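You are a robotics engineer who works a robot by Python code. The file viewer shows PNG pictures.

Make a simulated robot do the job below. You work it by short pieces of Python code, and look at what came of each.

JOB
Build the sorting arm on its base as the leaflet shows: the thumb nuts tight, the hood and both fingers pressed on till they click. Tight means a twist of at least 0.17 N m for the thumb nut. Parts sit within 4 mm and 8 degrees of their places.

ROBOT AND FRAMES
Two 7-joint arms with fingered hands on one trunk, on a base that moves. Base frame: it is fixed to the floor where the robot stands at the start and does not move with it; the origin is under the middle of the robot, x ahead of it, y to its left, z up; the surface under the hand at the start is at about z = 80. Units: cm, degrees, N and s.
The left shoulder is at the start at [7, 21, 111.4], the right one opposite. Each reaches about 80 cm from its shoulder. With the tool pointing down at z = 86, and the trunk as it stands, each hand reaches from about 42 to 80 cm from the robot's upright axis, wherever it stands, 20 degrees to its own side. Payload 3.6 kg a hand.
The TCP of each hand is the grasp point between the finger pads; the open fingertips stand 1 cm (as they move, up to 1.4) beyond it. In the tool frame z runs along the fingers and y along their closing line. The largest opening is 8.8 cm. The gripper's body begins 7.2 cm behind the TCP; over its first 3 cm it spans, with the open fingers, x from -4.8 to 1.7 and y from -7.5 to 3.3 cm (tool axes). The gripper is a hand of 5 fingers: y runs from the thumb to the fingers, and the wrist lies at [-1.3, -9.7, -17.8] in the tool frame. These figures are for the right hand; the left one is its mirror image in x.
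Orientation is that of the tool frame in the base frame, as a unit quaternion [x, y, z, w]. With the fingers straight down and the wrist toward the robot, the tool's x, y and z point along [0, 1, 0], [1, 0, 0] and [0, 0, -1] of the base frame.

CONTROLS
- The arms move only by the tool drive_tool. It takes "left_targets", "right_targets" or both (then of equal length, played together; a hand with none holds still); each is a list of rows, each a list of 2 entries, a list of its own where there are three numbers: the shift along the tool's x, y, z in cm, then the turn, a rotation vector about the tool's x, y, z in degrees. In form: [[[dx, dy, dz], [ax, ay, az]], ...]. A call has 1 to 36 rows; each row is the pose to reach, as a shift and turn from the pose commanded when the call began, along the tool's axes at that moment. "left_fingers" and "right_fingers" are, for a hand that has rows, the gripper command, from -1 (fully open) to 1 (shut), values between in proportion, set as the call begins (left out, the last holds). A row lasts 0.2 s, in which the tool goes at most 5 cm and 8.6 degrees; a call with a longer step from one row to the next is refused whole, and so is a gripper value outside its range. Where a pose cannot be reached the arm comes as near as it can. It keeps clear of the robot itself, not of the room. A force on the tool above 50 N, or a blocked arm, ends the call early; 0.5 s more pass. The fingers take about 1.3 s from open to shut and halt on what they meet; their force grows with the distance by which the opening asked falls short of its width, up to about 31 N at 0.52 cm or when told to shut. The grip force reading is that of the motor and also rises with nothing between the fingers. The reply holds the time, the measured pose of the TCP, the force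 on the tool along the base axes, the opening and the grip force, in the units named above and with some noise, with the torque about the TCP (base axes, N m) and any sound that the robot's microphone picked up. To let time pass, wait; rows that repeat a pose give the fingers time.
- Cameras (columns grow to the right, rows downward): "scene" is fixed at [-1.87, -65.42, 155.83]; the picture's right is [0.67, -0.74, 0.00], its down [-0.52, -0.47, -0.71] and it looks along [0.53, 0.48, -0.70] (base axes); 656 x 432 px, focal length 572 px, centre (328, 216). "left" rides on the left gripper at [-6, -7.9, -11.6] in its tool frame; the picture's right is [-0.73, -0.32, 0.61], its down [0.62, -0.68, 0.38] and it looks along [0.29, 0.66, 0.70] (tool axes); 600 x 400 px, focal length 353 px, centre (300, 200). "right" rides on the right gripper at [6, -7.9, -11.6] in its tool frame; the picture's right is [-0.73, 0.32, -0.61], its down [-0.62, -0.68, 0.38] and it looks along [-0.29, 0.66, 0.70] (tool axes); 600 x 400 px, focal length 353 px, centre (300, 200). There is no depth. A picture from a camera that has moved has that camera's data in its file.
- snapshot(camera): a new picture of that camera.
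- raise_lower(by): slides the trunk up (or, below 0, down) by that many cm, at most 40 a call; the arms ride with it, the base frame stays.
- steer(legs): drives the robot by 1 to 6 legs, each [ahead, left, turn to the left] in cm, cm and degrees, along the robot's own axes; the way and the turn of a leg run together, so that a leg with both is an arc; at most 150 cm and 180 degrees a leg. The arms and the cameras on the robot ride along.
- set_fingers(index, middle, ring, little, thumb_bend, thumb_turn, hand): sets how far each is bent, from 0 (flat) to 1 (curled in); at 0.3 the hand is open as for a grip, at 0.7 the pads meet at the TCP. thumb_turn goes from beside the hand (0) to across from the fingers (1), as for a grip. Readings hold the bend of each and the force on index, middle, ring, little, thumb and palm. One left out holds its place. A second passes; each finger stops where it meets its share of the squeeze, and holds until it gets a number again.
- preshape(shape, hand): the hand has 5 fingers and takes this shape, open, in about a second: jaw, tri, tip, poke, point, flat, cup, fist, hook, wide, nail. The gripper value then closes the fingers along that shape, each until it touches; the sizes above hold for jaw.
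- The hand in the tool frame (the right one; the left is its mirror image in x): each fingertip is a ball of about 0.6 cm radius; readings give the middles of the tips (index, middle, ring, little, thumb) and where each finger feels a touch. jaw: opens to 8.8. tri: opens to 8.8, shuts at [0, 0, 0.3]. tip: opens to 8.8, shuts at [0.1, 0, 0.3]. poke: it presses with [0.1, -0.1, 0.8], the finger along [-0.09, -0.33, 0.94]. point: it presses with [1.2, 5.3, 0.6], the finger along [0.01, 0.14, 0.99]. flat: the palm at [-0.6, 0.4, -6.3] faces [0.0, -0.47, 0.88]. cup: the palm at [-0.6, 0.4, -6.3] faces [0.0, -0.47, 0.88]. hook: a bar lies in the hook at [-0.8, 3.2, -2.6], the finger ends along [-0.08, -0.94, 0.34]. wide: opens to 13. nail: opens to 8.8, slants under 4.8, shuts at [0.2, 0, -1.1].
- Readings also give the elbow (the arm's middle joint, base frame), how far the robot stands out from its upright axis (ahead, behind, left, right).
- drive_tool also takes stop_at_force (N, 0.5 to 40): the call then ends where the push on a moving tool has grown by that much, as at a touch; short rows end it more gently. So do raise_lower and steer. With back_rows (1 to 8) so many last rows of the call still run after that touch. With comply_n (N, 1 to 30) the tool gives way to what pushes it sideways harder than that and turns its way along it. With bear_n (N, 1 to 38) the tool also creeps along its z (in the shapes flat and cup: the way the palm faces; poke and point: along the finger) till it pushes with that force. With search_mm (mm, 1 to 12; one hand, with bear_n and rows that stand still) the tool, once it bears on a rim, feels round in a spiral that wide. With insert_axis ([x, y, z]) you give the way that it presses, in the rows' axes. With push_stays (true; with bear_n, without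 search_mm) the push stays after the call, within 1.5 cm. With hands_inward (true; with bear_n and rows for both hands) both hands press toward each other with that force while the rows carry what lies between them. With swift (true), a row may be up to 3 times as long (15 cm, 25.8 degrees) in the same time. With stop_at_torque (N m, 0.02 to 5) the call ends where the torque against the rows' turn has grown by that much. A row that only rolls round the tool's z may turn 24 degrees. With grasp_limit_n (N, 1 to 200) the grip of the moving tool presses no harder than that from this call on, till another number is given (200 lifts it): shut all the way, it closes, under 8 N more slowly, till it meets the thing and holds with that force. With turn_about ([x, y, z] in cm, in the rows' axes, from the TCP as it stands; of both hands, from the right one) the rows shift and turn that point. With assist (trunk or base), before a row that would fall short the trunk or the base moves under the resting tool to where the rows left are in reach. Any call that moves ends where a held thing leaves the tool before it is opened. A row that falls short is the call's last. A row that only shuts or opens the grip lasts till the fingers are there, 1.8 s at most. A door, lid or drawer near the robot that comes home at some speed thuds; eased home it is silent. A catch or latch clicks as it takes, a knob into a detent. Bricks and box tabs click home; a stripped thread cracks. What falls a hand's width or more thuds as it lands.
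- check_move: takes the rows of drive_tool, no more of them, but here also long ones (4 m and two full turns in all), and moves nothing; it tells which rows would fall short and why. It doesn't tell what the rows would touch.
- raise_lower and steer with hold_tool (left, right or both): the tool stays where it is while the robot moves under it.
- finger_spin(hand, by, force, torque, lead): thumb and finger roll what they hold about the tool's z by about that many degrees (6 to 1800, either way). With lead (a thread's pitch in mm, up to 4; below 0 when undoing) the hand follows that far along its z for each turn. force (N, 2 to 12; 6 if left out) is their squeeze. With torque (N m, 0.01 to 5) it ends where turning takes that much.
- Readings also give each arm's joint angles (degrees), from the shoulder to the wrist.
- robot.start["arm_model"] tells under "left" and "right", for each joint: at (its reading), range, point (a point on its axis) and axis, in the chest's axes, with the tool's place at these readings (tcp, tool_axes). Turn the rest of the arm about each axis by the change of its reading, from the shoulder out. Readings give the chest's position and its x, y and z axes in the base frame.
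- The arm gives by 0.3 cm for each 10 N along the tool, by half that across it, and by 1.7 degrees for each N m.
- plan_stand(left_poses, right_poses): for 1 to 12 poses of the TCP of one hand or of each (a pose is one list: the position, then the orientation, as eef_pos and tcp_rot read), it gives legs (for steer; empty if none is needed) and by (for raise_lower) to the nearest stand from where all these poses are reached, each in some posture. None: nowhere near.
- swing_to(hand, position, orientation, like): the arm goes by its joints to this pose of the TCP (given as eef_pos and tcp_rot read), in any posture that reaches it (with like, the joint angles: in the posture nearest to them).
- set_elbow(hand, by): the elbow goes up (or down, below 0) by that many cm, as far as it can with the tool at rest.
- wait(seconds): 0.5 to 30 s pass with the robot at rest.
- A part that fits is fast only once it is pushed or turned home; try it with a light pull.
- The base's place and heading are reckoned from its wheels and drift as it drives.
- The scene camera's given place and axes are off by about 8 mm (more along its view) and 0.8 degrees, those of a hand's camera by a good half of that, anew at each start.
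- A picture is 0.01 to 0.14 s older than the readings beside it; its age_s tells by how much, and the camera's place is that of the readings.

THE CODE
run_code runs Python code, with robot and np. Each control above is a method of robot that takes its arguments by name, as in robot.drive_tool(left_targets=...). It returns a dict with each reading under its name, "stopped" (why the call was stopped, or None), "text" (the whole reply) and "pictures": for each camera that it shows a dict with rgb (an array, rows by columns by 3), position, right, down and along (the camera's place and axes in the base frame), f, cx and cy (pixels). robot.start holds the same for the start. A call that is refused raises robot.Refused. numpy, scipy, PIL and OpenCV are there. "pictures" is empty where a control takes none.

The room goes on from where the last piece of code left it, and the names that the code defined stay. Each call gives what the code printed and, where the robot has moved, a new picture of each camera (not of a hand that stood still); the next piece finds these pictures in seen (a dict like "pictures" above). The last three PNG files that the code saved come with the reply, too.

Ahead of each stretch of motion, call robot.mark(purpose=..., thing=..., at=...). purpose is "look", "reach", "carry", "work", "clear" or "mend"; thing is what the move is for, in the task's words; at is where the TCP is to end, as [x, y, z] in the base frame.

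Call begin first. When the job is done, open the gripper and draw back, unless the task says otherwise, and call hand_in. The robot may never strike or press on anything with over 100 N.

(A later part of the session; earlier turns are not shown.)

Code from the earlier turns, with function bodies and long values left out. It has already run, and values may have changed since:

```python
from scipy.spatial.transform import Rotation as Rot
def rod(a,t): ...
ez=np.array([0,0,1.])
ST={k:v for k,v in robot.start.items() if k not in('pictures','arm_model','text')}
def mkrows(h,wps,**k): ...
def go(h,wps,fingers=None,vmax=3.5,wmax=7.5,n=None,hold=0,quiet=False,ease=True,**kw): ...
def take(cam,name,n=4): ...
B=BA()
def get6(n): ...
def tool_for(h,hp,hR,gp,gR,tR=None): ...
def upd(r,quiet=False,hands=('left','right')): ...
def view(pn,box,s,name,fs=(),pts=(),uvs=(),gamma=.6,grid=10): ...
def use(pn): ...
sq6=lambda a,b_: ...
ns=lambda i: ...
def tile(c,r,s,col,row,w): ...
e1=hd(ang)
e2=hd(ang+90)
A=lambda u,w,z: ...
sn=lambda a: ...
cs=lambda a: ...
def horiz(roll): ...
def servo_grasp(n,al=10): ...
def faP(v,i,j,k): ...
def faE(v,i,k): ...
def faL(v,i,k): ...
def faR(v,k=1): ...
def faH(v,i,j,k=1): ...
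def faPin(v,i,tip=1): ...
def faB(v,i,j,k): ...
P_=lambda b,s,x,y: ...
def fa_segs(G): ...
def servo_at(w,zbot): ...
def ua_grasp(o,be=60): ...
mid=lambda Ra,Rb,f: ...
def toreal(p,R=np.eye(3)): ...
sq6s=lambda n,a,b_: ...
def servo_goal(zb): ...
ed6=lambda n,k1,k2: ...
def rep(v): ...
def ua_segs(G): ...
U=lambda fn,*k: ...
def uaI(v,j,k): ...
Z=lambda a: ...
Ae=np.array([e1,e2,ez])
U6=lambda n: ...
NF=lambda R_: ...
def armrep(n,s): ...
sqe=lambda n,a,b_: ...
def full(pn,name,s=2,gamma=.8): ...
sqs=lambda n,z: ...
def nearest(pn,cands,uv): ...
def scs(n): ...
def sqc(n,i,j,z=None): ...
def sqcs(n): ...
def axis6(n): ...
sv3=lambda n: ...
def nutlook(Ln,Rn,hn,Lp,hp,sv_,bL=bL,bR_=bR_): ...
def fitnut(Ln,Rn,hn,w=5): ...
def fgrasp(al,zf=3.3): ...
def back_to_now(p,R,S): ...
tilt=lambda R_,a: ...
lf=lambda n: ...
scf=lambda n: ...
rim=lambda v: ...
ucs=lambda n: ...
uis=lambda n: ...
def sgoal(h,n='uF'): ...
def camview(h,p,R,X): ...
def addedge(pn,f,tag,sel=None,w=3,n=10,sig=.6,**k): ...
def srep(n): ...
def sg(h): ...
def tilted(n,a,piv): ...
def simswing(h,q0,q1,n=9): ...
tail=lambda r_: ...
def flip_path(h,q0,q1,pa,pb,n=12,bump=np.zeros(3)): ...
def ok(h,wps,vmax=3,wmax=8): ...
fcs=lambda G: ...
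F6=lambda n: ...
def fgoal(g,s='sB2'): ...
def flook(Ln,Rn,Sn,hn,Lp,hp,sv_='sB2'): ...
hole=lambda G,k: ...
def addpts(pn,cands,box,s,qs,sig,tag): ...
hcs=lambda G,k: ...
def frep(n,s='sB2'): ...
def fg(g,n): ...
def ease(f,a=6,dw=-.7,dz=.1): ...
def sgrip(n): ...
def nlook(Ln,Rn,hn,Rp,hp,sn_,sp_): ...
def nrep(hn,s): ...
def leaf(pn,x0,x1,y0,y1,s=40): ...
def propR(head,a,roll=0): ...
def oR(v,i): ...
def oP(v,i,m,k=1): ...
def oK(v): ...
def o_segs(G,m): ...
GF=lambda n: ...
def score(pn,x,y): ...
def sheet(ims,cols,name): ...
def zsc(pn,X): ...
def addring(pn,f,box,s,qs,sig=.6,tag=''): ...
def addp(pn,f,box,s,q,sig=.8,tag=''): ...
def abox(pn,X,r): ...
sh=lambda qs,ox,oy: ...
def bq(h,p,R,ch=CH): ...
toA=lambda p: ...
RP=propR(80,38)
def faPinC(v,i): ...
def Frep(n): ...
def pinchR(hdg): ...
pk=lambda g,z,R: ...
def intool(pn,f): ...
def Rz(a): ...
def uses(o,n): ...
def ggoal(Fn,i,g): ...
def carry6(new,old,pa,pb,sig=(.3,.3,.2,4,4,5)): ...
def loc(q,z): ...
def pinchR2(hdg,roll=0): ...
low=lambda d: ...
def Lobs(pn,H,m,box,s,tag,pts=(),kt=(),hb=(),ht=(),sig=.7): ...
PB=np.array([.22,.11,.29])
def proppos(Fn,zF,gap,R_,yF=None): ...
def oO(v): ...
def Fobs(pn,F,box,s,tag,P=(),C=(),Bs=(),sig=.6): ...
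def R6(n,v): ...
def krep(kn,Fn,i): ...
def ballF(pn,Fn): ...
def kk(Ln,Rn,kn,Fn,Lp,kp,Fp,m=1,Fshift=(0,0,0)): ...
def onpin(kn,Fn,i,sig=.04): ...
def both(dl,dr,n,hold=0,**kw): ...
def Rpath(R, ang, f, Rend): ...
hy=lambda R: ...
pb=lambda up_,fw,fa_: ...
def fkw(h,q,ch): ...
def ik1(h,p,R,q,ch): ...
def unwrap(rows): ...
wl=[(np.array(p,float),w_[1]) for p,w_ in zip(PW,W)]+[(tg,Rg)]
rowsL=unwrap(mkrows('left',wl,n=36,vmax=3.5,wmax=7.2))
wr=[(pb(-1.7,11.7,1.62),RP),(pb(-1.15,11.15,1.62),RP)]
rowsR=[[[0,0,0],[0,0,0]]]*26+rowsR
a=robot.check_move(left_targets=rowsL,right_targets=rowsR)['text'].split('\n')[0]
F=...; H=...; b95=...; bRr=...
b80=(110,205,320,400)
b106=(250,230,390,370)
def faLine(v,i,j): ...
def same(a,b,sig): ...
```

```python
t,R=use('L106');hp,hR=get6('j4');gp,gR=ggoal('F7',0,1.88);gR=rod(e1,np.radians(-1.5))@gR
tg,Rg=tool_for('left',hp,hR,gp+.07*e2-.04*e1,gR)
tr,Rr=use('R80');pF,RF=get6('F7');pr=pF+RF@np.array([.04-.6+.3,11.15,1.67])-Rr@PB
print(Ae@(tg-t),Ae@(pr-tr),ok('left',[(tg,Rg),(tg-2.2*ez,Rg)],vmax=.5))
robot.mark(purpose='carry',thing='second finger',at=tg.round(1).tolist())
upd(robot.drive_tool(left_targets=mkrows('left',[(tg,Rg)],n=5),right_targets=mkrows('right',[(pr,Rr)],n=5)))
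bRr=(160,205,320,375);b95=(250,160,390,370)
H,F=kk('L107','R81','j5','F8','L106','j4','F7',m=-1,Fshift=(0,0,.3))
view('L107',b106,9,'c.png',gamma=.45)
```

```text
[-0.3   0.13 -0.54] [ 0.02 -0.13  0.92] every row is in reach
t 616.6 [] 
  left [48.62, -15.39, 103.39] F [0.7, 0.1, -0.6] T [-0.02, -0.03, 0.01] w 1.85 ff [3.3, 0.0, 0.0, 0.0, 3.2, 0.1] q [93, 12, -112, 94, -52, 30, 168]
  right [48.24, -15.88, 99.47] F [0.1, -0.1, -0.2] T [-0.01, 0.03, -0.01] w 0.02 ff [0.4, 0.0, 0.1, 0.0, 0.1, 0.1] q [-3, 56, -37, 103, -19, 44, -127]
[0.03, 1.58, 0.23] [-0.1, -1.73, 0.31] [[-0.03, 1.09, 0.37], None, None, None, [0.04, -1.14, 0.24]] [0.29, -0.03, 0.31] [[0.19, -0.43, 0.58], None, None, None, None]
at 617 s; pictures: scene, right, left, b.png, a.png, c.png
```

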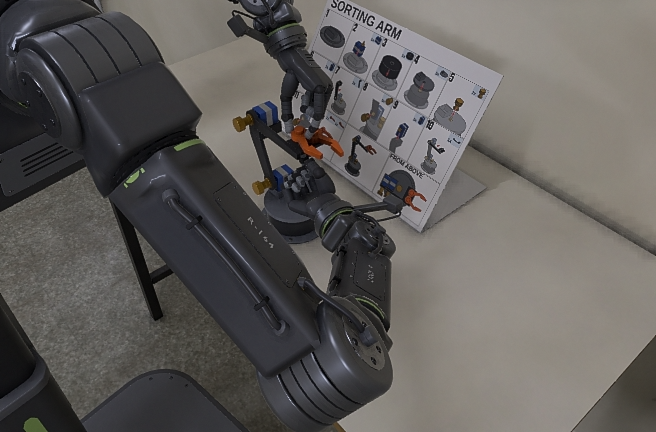

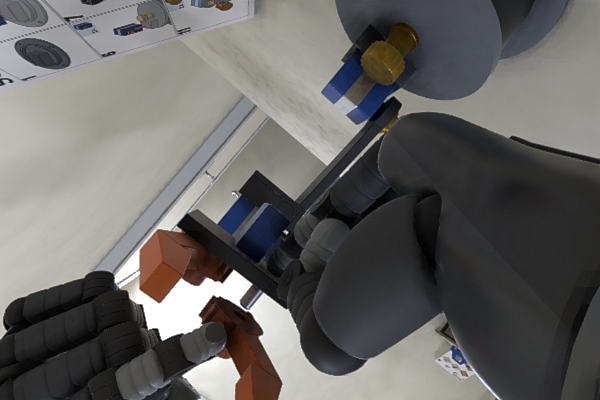

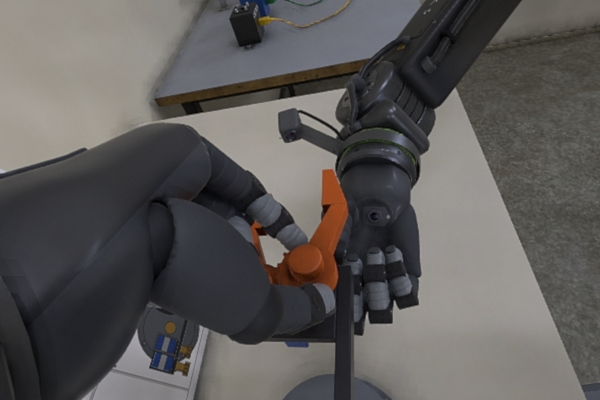

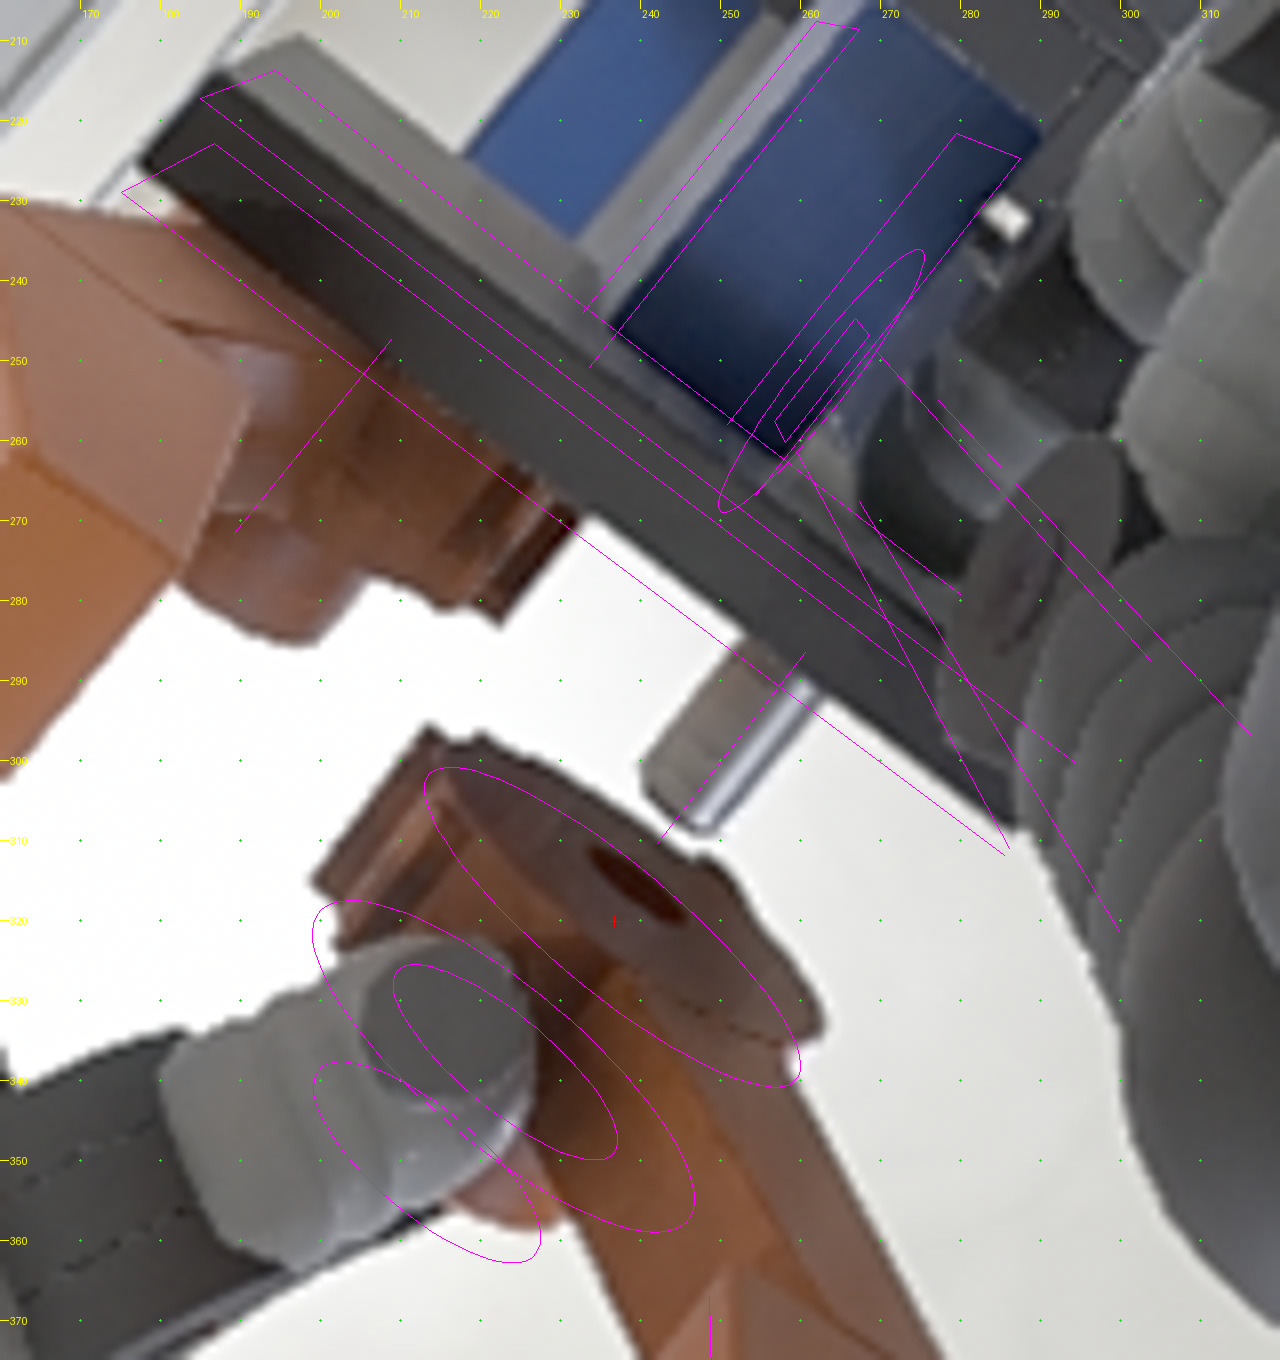

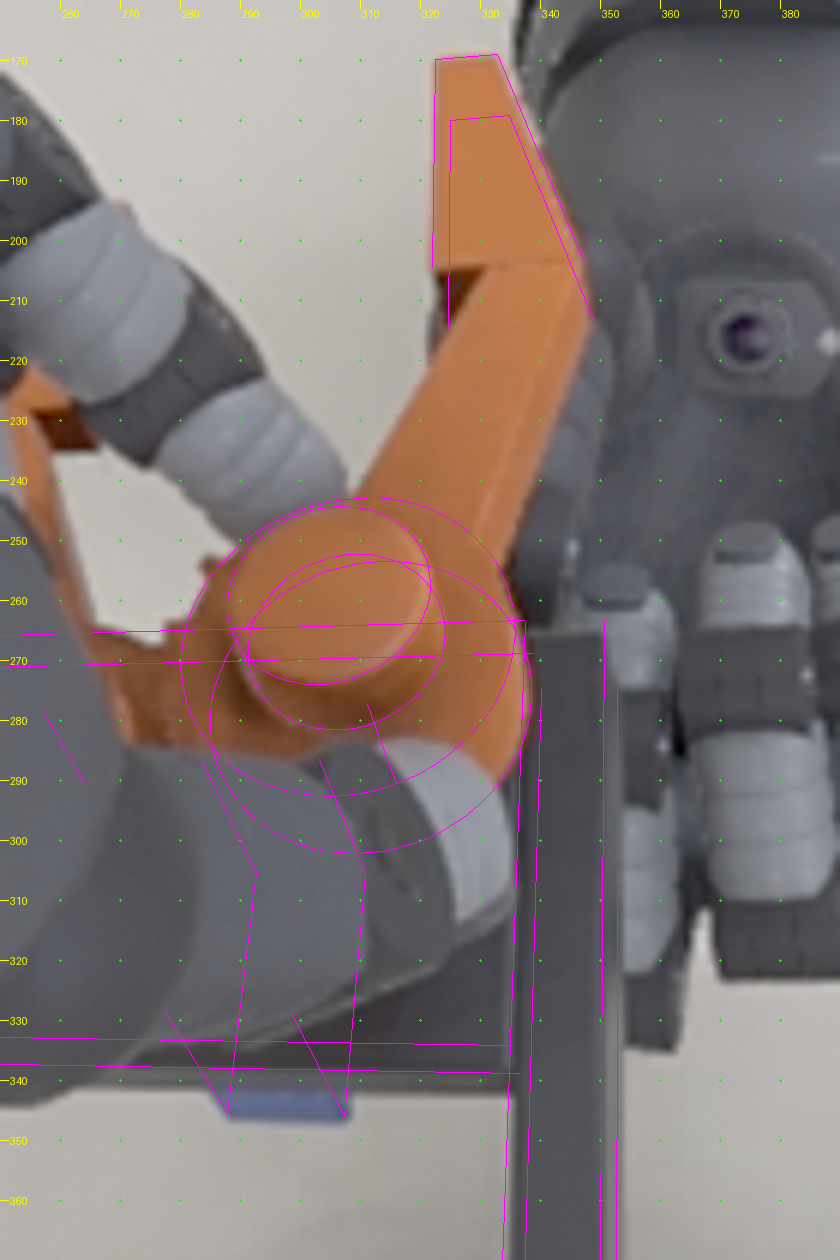

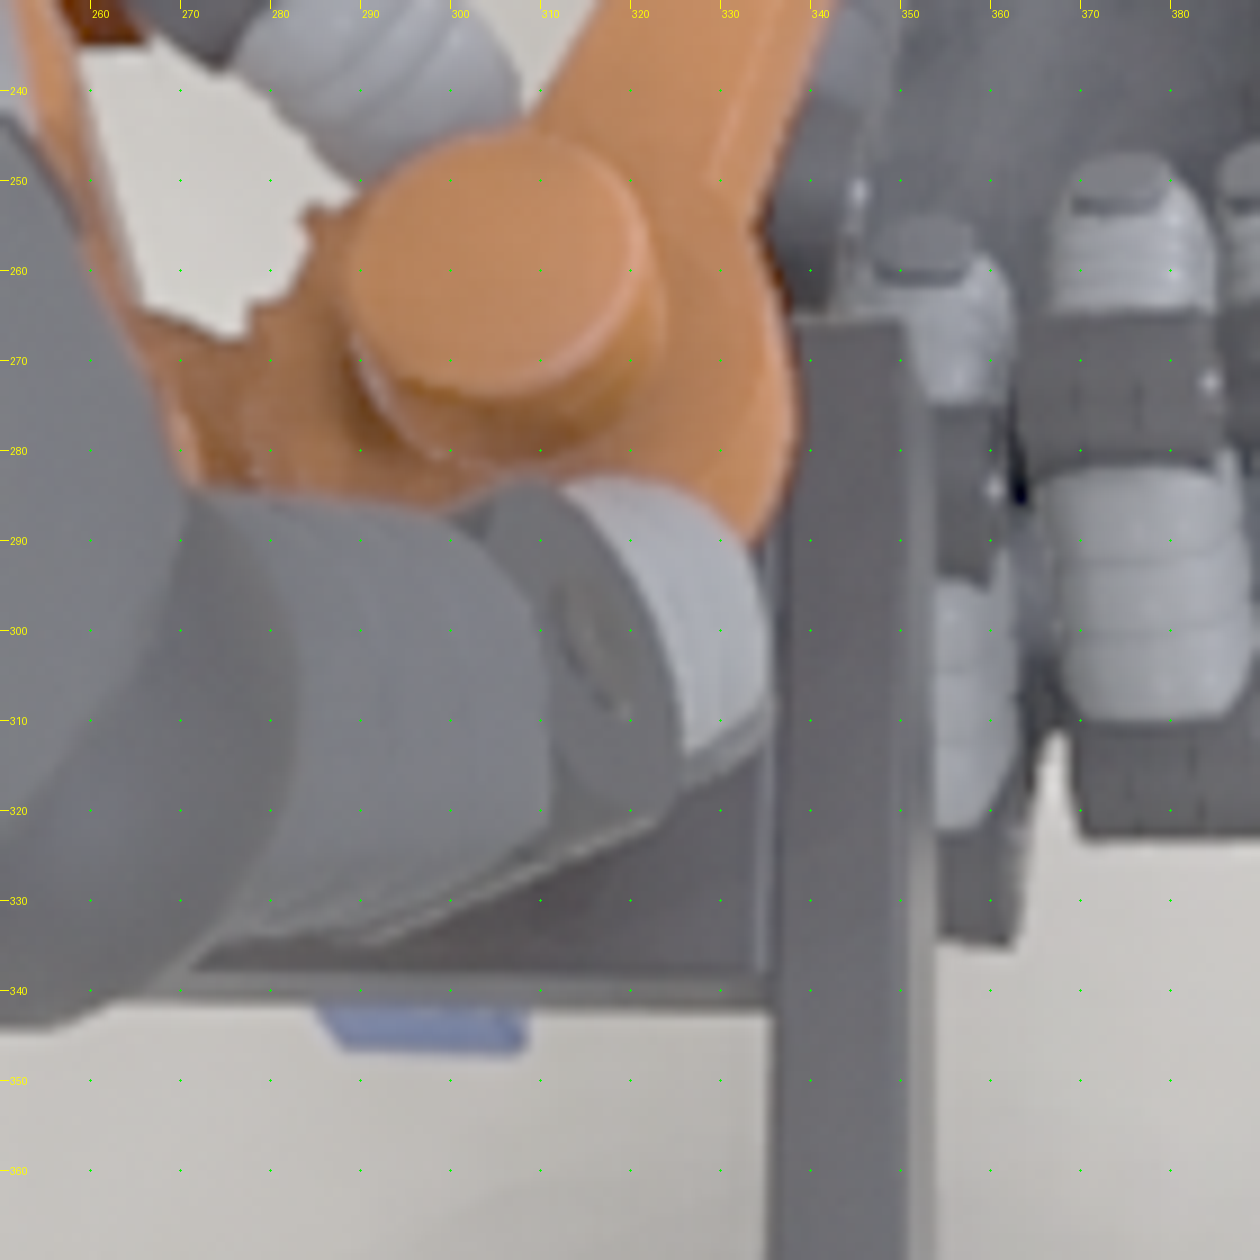

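```python
Fobs('R81',F,bRr,8,'F8',[(0,0,2,(298,33)),(0,1,2,(217,70)),(1,1,2,(135,163))]);Fobs('R81',F,bRr,8,'F8',C=[(0,(694,780))],sig=.35);addring('R81',F(faLine,1,1),bRr,8,[(595,515),(830,700),(1000,825)],.5,'F8')
addp('R81',H(oO),bRr,8,(637,885),.35,'j5');Lobs('R81',H,-1,bRr,8,'j5',hb=[(540,762),(620,810),(680,850),(800,975),(825,1020),(790,1045),(720,1025)])
Fobs('L107',F,b106,9,'F8',[(1,0,1,(770,975)),(0,0,1,(773,1013))]);addp('L107',F(faE,1,0),b106,9,(908,317),.6,'F8')
addring('L107',F(faLine,1,0),b106,9,[(250,973),(550,974)],.6,'F8');addring('L107',F(faLine,0,0),b106,9,[(200,1002),(650,1010)],.6,'F8')
def jL(pn,H,tag):
    Lobs(pn,H,-1,b95,6,tag,[(2,1,(433,61)),(3,1,(498,55)),(1,1,(432,271)),(0,1,(585,257)),(0,0,(597,317))])
    Lobs(pn,H,-1,b106,9,tag,kt=[(347,290),(385,190),(490,130),(590,155),(645,240),(600,335),(500,395),(410,380)],hb=[(800,400),(788,475),(755,540)])
jL('L107',H,'j5')
B.solve(show=['j5','F8'],thr=5.5);krep('j5','F8',0);ballF('R81','F8');Frep('F8')
view('R81',bRr,7,'b.png',fs=o_segs(H,-1)+fa_segs(F),pts=[H(oO)]);view('L107',b95,6,'a.png',fs=o_segs(H,-1)+fa_segs(F))
```

```text
j5 [ 48.63 -15.26 102.33  -0.08   0.12   0.05] +- [0.06 0.07 0.06 0.4  0.64 0.38]
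F8 [ 48.94  -3.91 100.27  -1.42   0.83   0.03] +- [0.08 0.07 0.1  0.38 0.25 0.31]
rms 0.72 [('R0', 'ua', [3.4, -2.2]), ('L71', 'hF4', [5.3, -0.6])]
hole - pin base (fwd,far,up), rot [ 0.02 -0.13  1.62  0.37  0.26 -0.13] [0.03 0.02 0.02 0.7  0.52 0.48]
prop ball in forearm frame (up,fwd,far) [-0.55 11.4   1.67] [0.02 0.07 0.02]
F8 pin tips [[-1.72, -4.74, 101.94], [0.99, -4.85, 101.94]] up axis [-0.   -0.01  1.  ] fwd [-0.04 -1.   -0.01]
at 617 s; pictures: b.png, a.png
```

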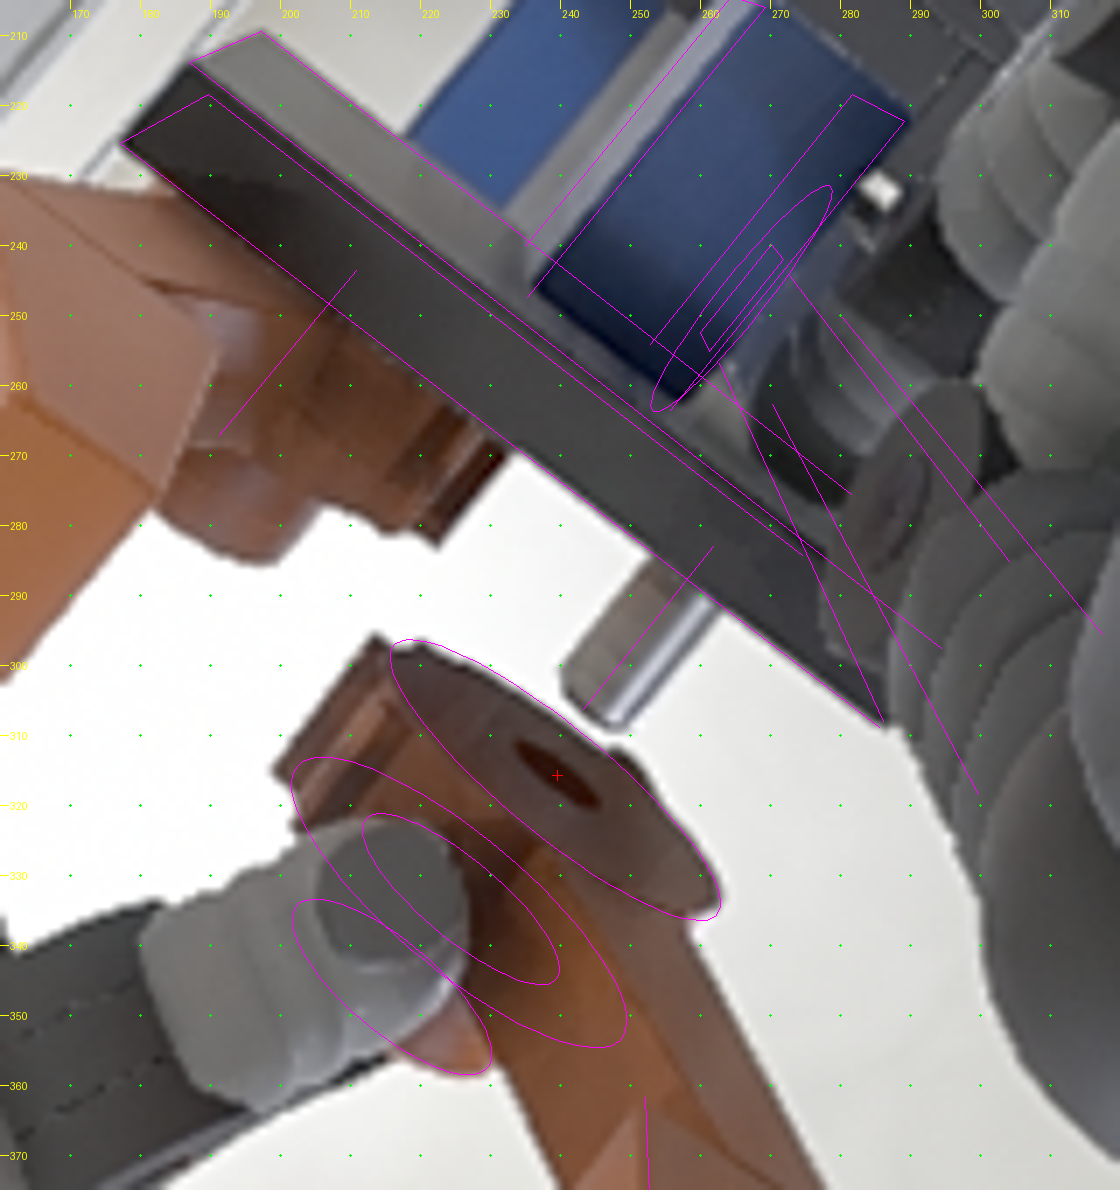

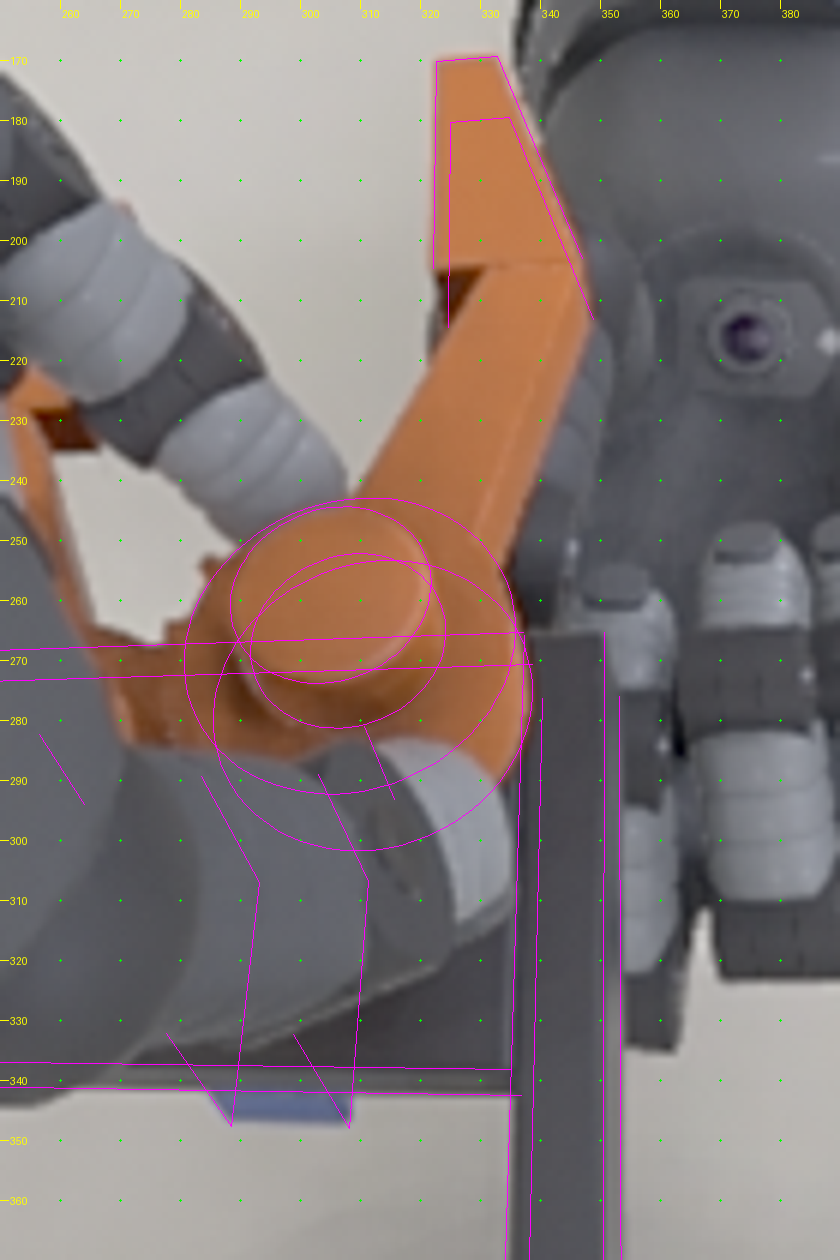

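```python
t,R=use('L107');hp,hR=get6('j5')
wl=[tool_for('left',hp,hR,*ggoal('F8',0,g_)) for g_ in(1.45,0.02)];print(ok('left',wl,vmax=.3))
robot.mark(purpose='work',thing='second finger',at=wl[-1][0].round(1).tolist())
go('left',wl,vmax=.12,ease=False,stop_at_force=2);print('right F',ST['right_force'],ST['right_finger forces'])
H,F=kk('L108','R82','j6','F9','L107','j5','F8',m=-1);krep('j6','F9',0)
view('L108',b106,9,'c.png',gamma=.45)
```

```text
every row is in reach
t 619.8 [] 
  left [48.7, -15.43, 101.96] F [-0.5, 0.4, 0.8] T [0.0, 0.02, 0.03] w 1.85 ff [3.3, 0.0, 0.0, 0.0, 3.3, 0.1] q [90, 12, -112, 92, -52, 30, 166]
right F [-0.4, 0.0, -0.9] [0.7, 0.0, 0.0, 0.0, 0.1, 0.1]
[-0.04, 1.45, 0.39] [-0.1, -1.73, 0.31] [[0.03, 1.15, 0.28], None, None, None, [-0.02, -1.21, 0.26]] [0.19, 0.09, 0.31] [[0.21, -0.25, 0.56], None, None, None, None]
hole - pin base (fwd,far,up), rot [-0.01 -0.06  0.05 -0.04 -0.13 -0.11] [0.04 0.01 0.01 0.   0.   0.  ]
at 620 s; pictures: scene, left, b.png, a.png, c.png
```

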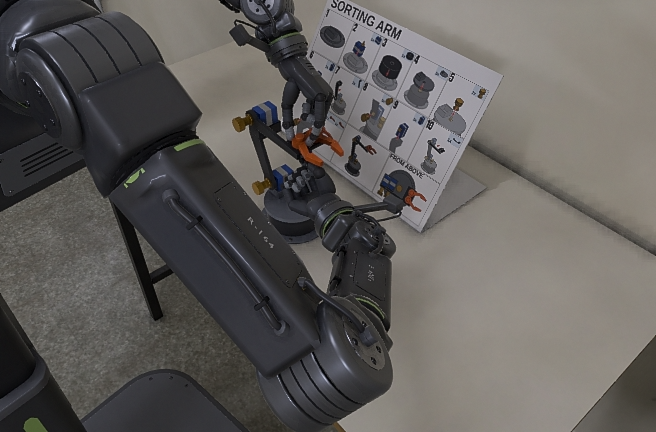

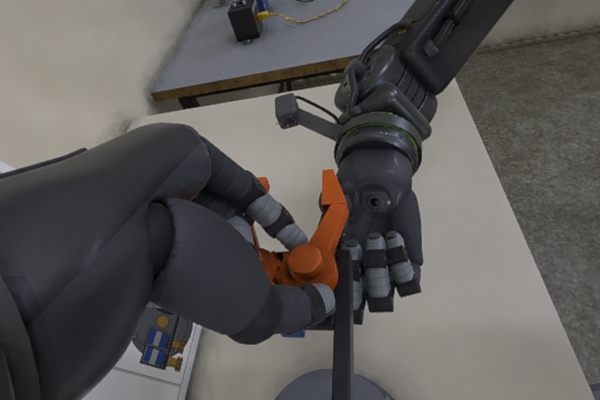

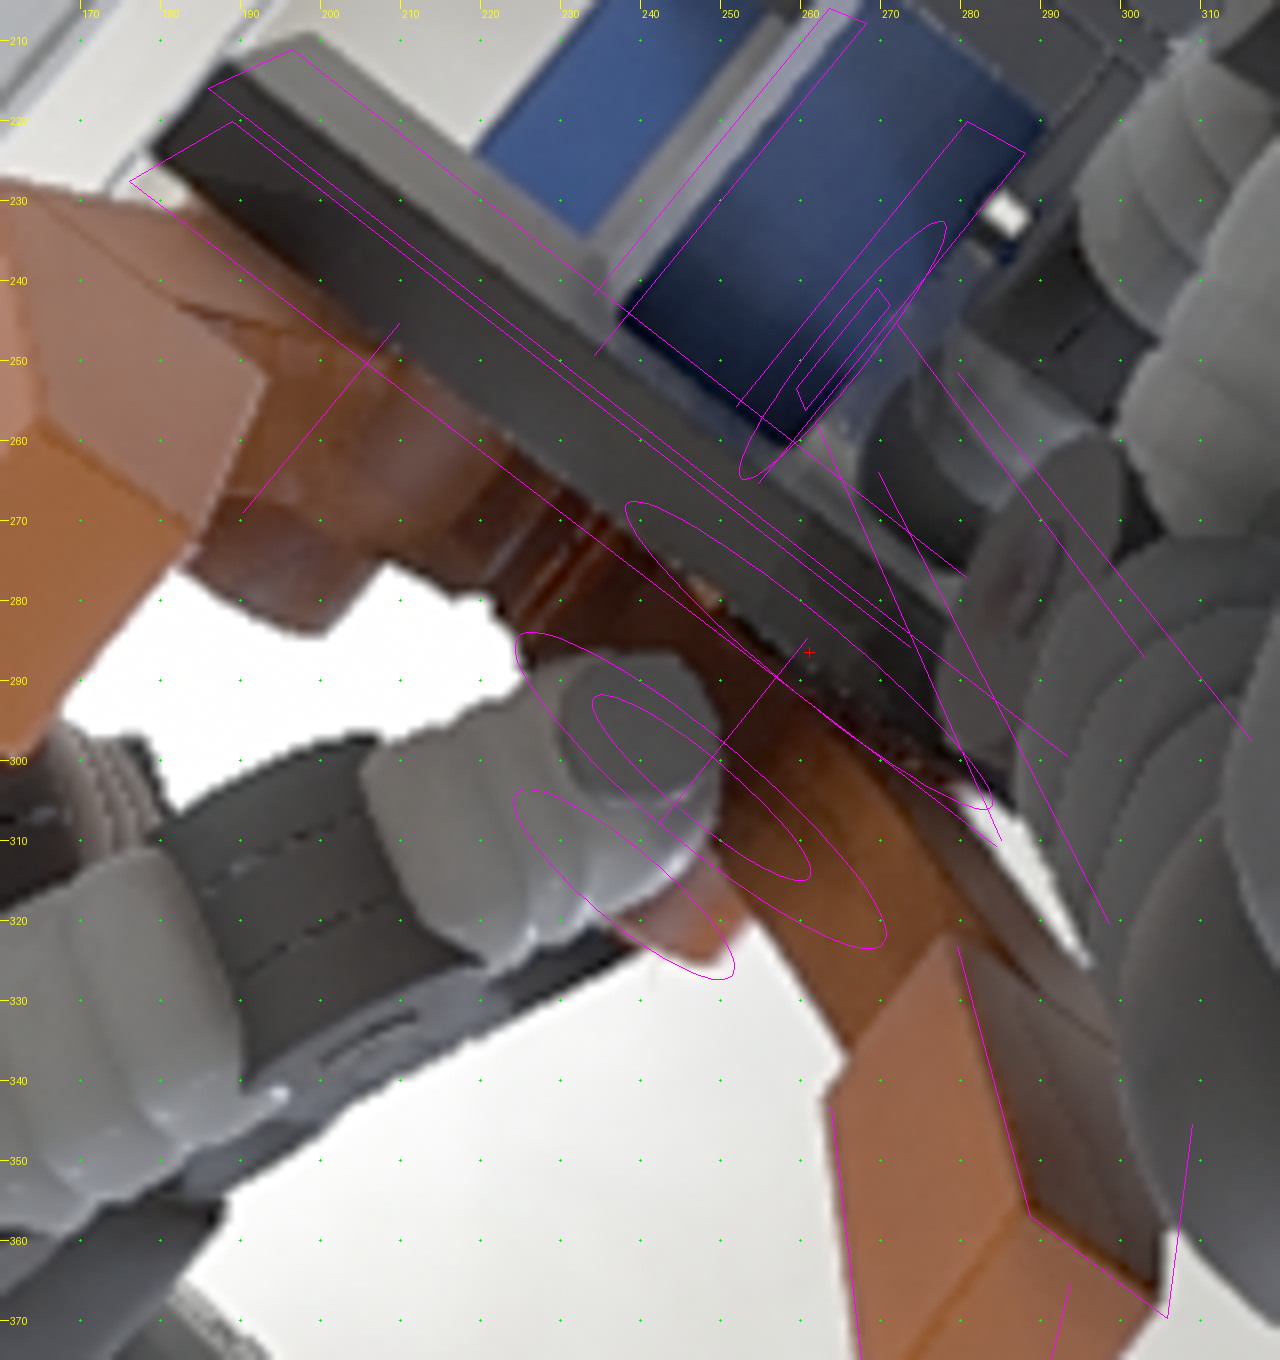

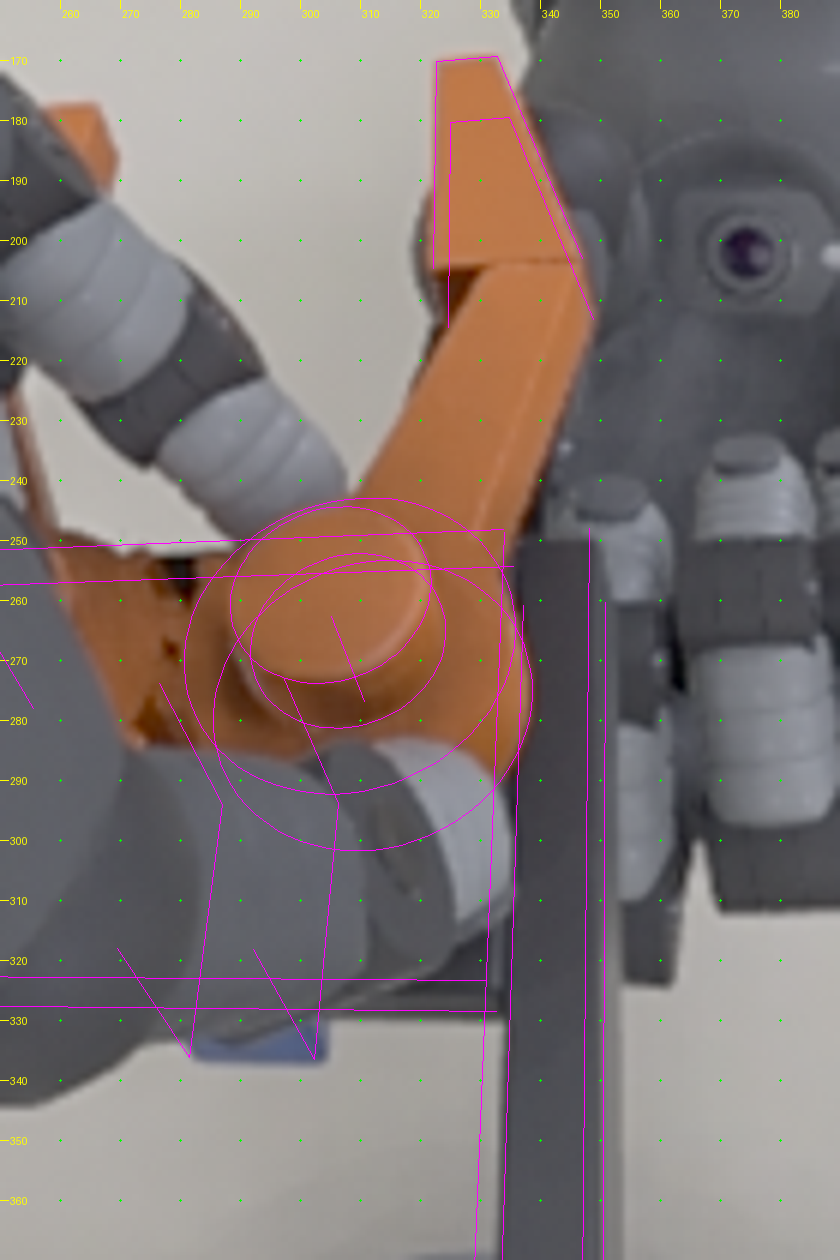

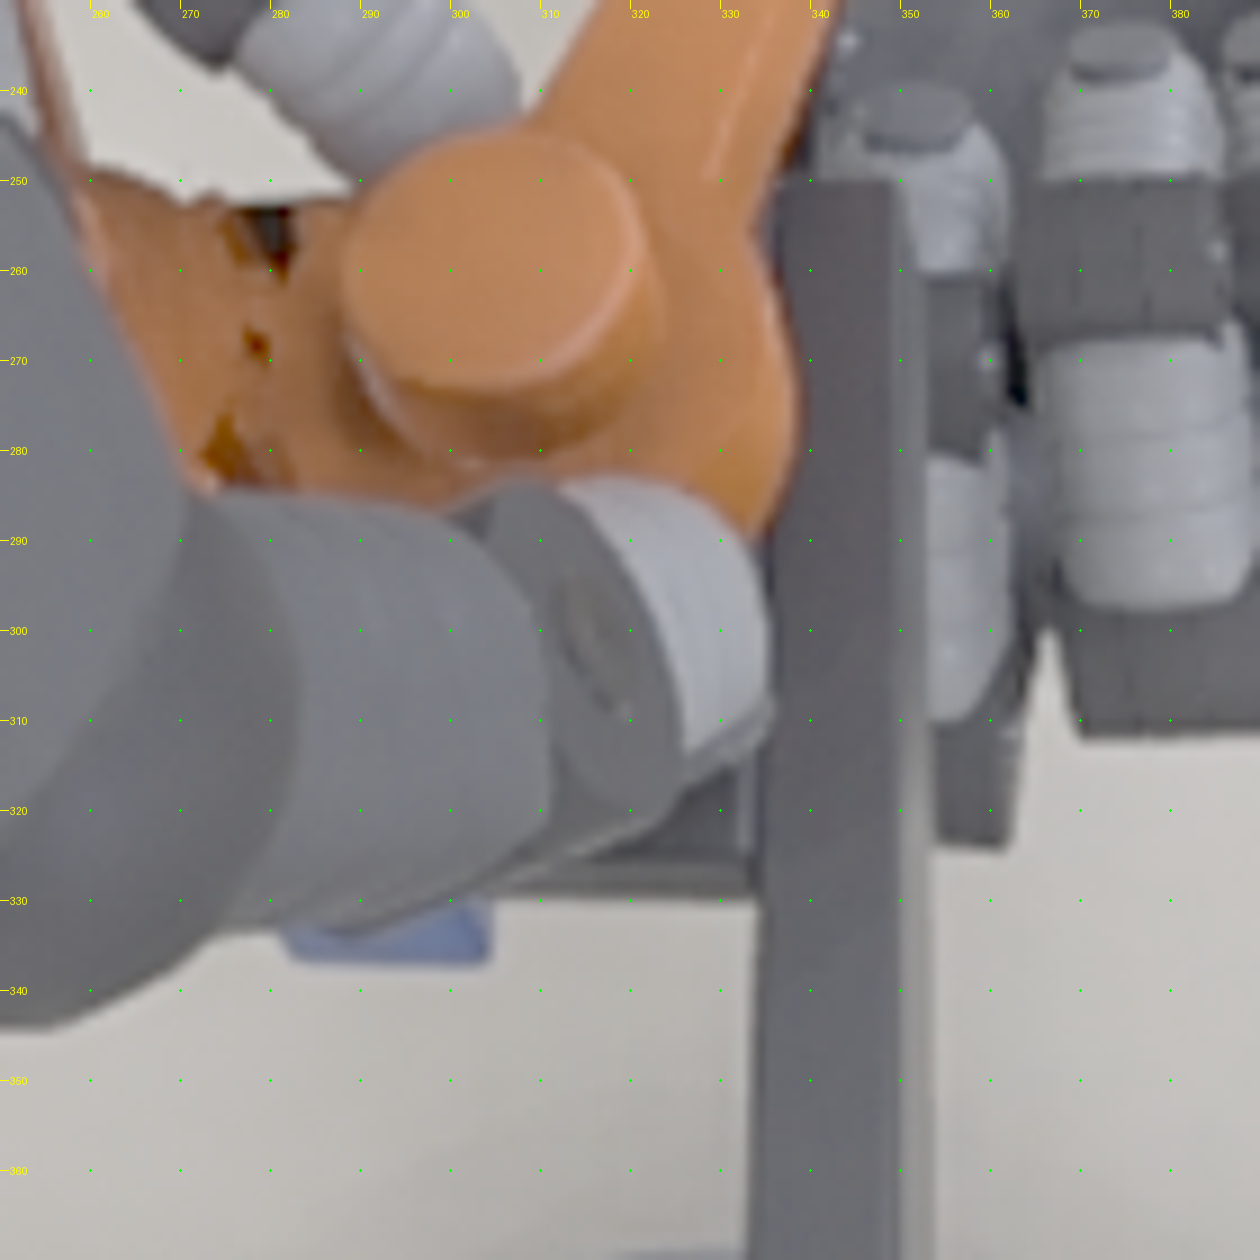

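```python
up=get6('F8')[1][:,0]
r=both(-.4*up,.6*up,7,hold=1,stop_at_force=11,left_fingers=1,grasp_limit_n=9)
H,F=kk('L109','R83','j7','F10','L108','j6','F9',m=-1)
view('L109',b106,9,'c.png',gamma=.45)
```

```text
t 622.0 ['heard: snap'] 
  left [48.7, -15.44, 101.91] F [0.1, 1.8, 11.2] T [0.13, 0.08, -0.02] w 1.85 ff [7.9, 0.0, 0.0, 0.1, 19.2, 0.0] q [90, 12, -112, 92, -52, 30, 166]
  right [48.25, -15.91, 99.95] F [0.5, -2.5, -9.3] T [0.1, -0.02, 0.02] w 0.02 ff [6.9, 0.0, 0.0, 0.1, 1.8, 0.0] q [-3, 56, -37, 103, -18, 44, -127]
[-0.14, 1.39, 0.29] [-0.26, -1.68, 0.26] [[-0.12, 1.1, 0.27], None, None, None, [0.02, -1.52, 0.61]] [0.2, 0.32, 0.26] [[0.26, -0.04, 0.55], None, None, None, [0.3, -4.26, -3.81]]
[-0.14, 1.39, 0.29] [-0.26, -1.68, 0.26] [[-0.12, 1.1, 0.27], None, None, None, [0.02, -1.52, 0.61]] [0.2, 0.32, 0.26] [[0.26, -0.04, 0.55], None, None, None, [0.3, -4.26, -3.81]]
at 622 s; pictures: scene, right, b.png, a.png, c.png
```

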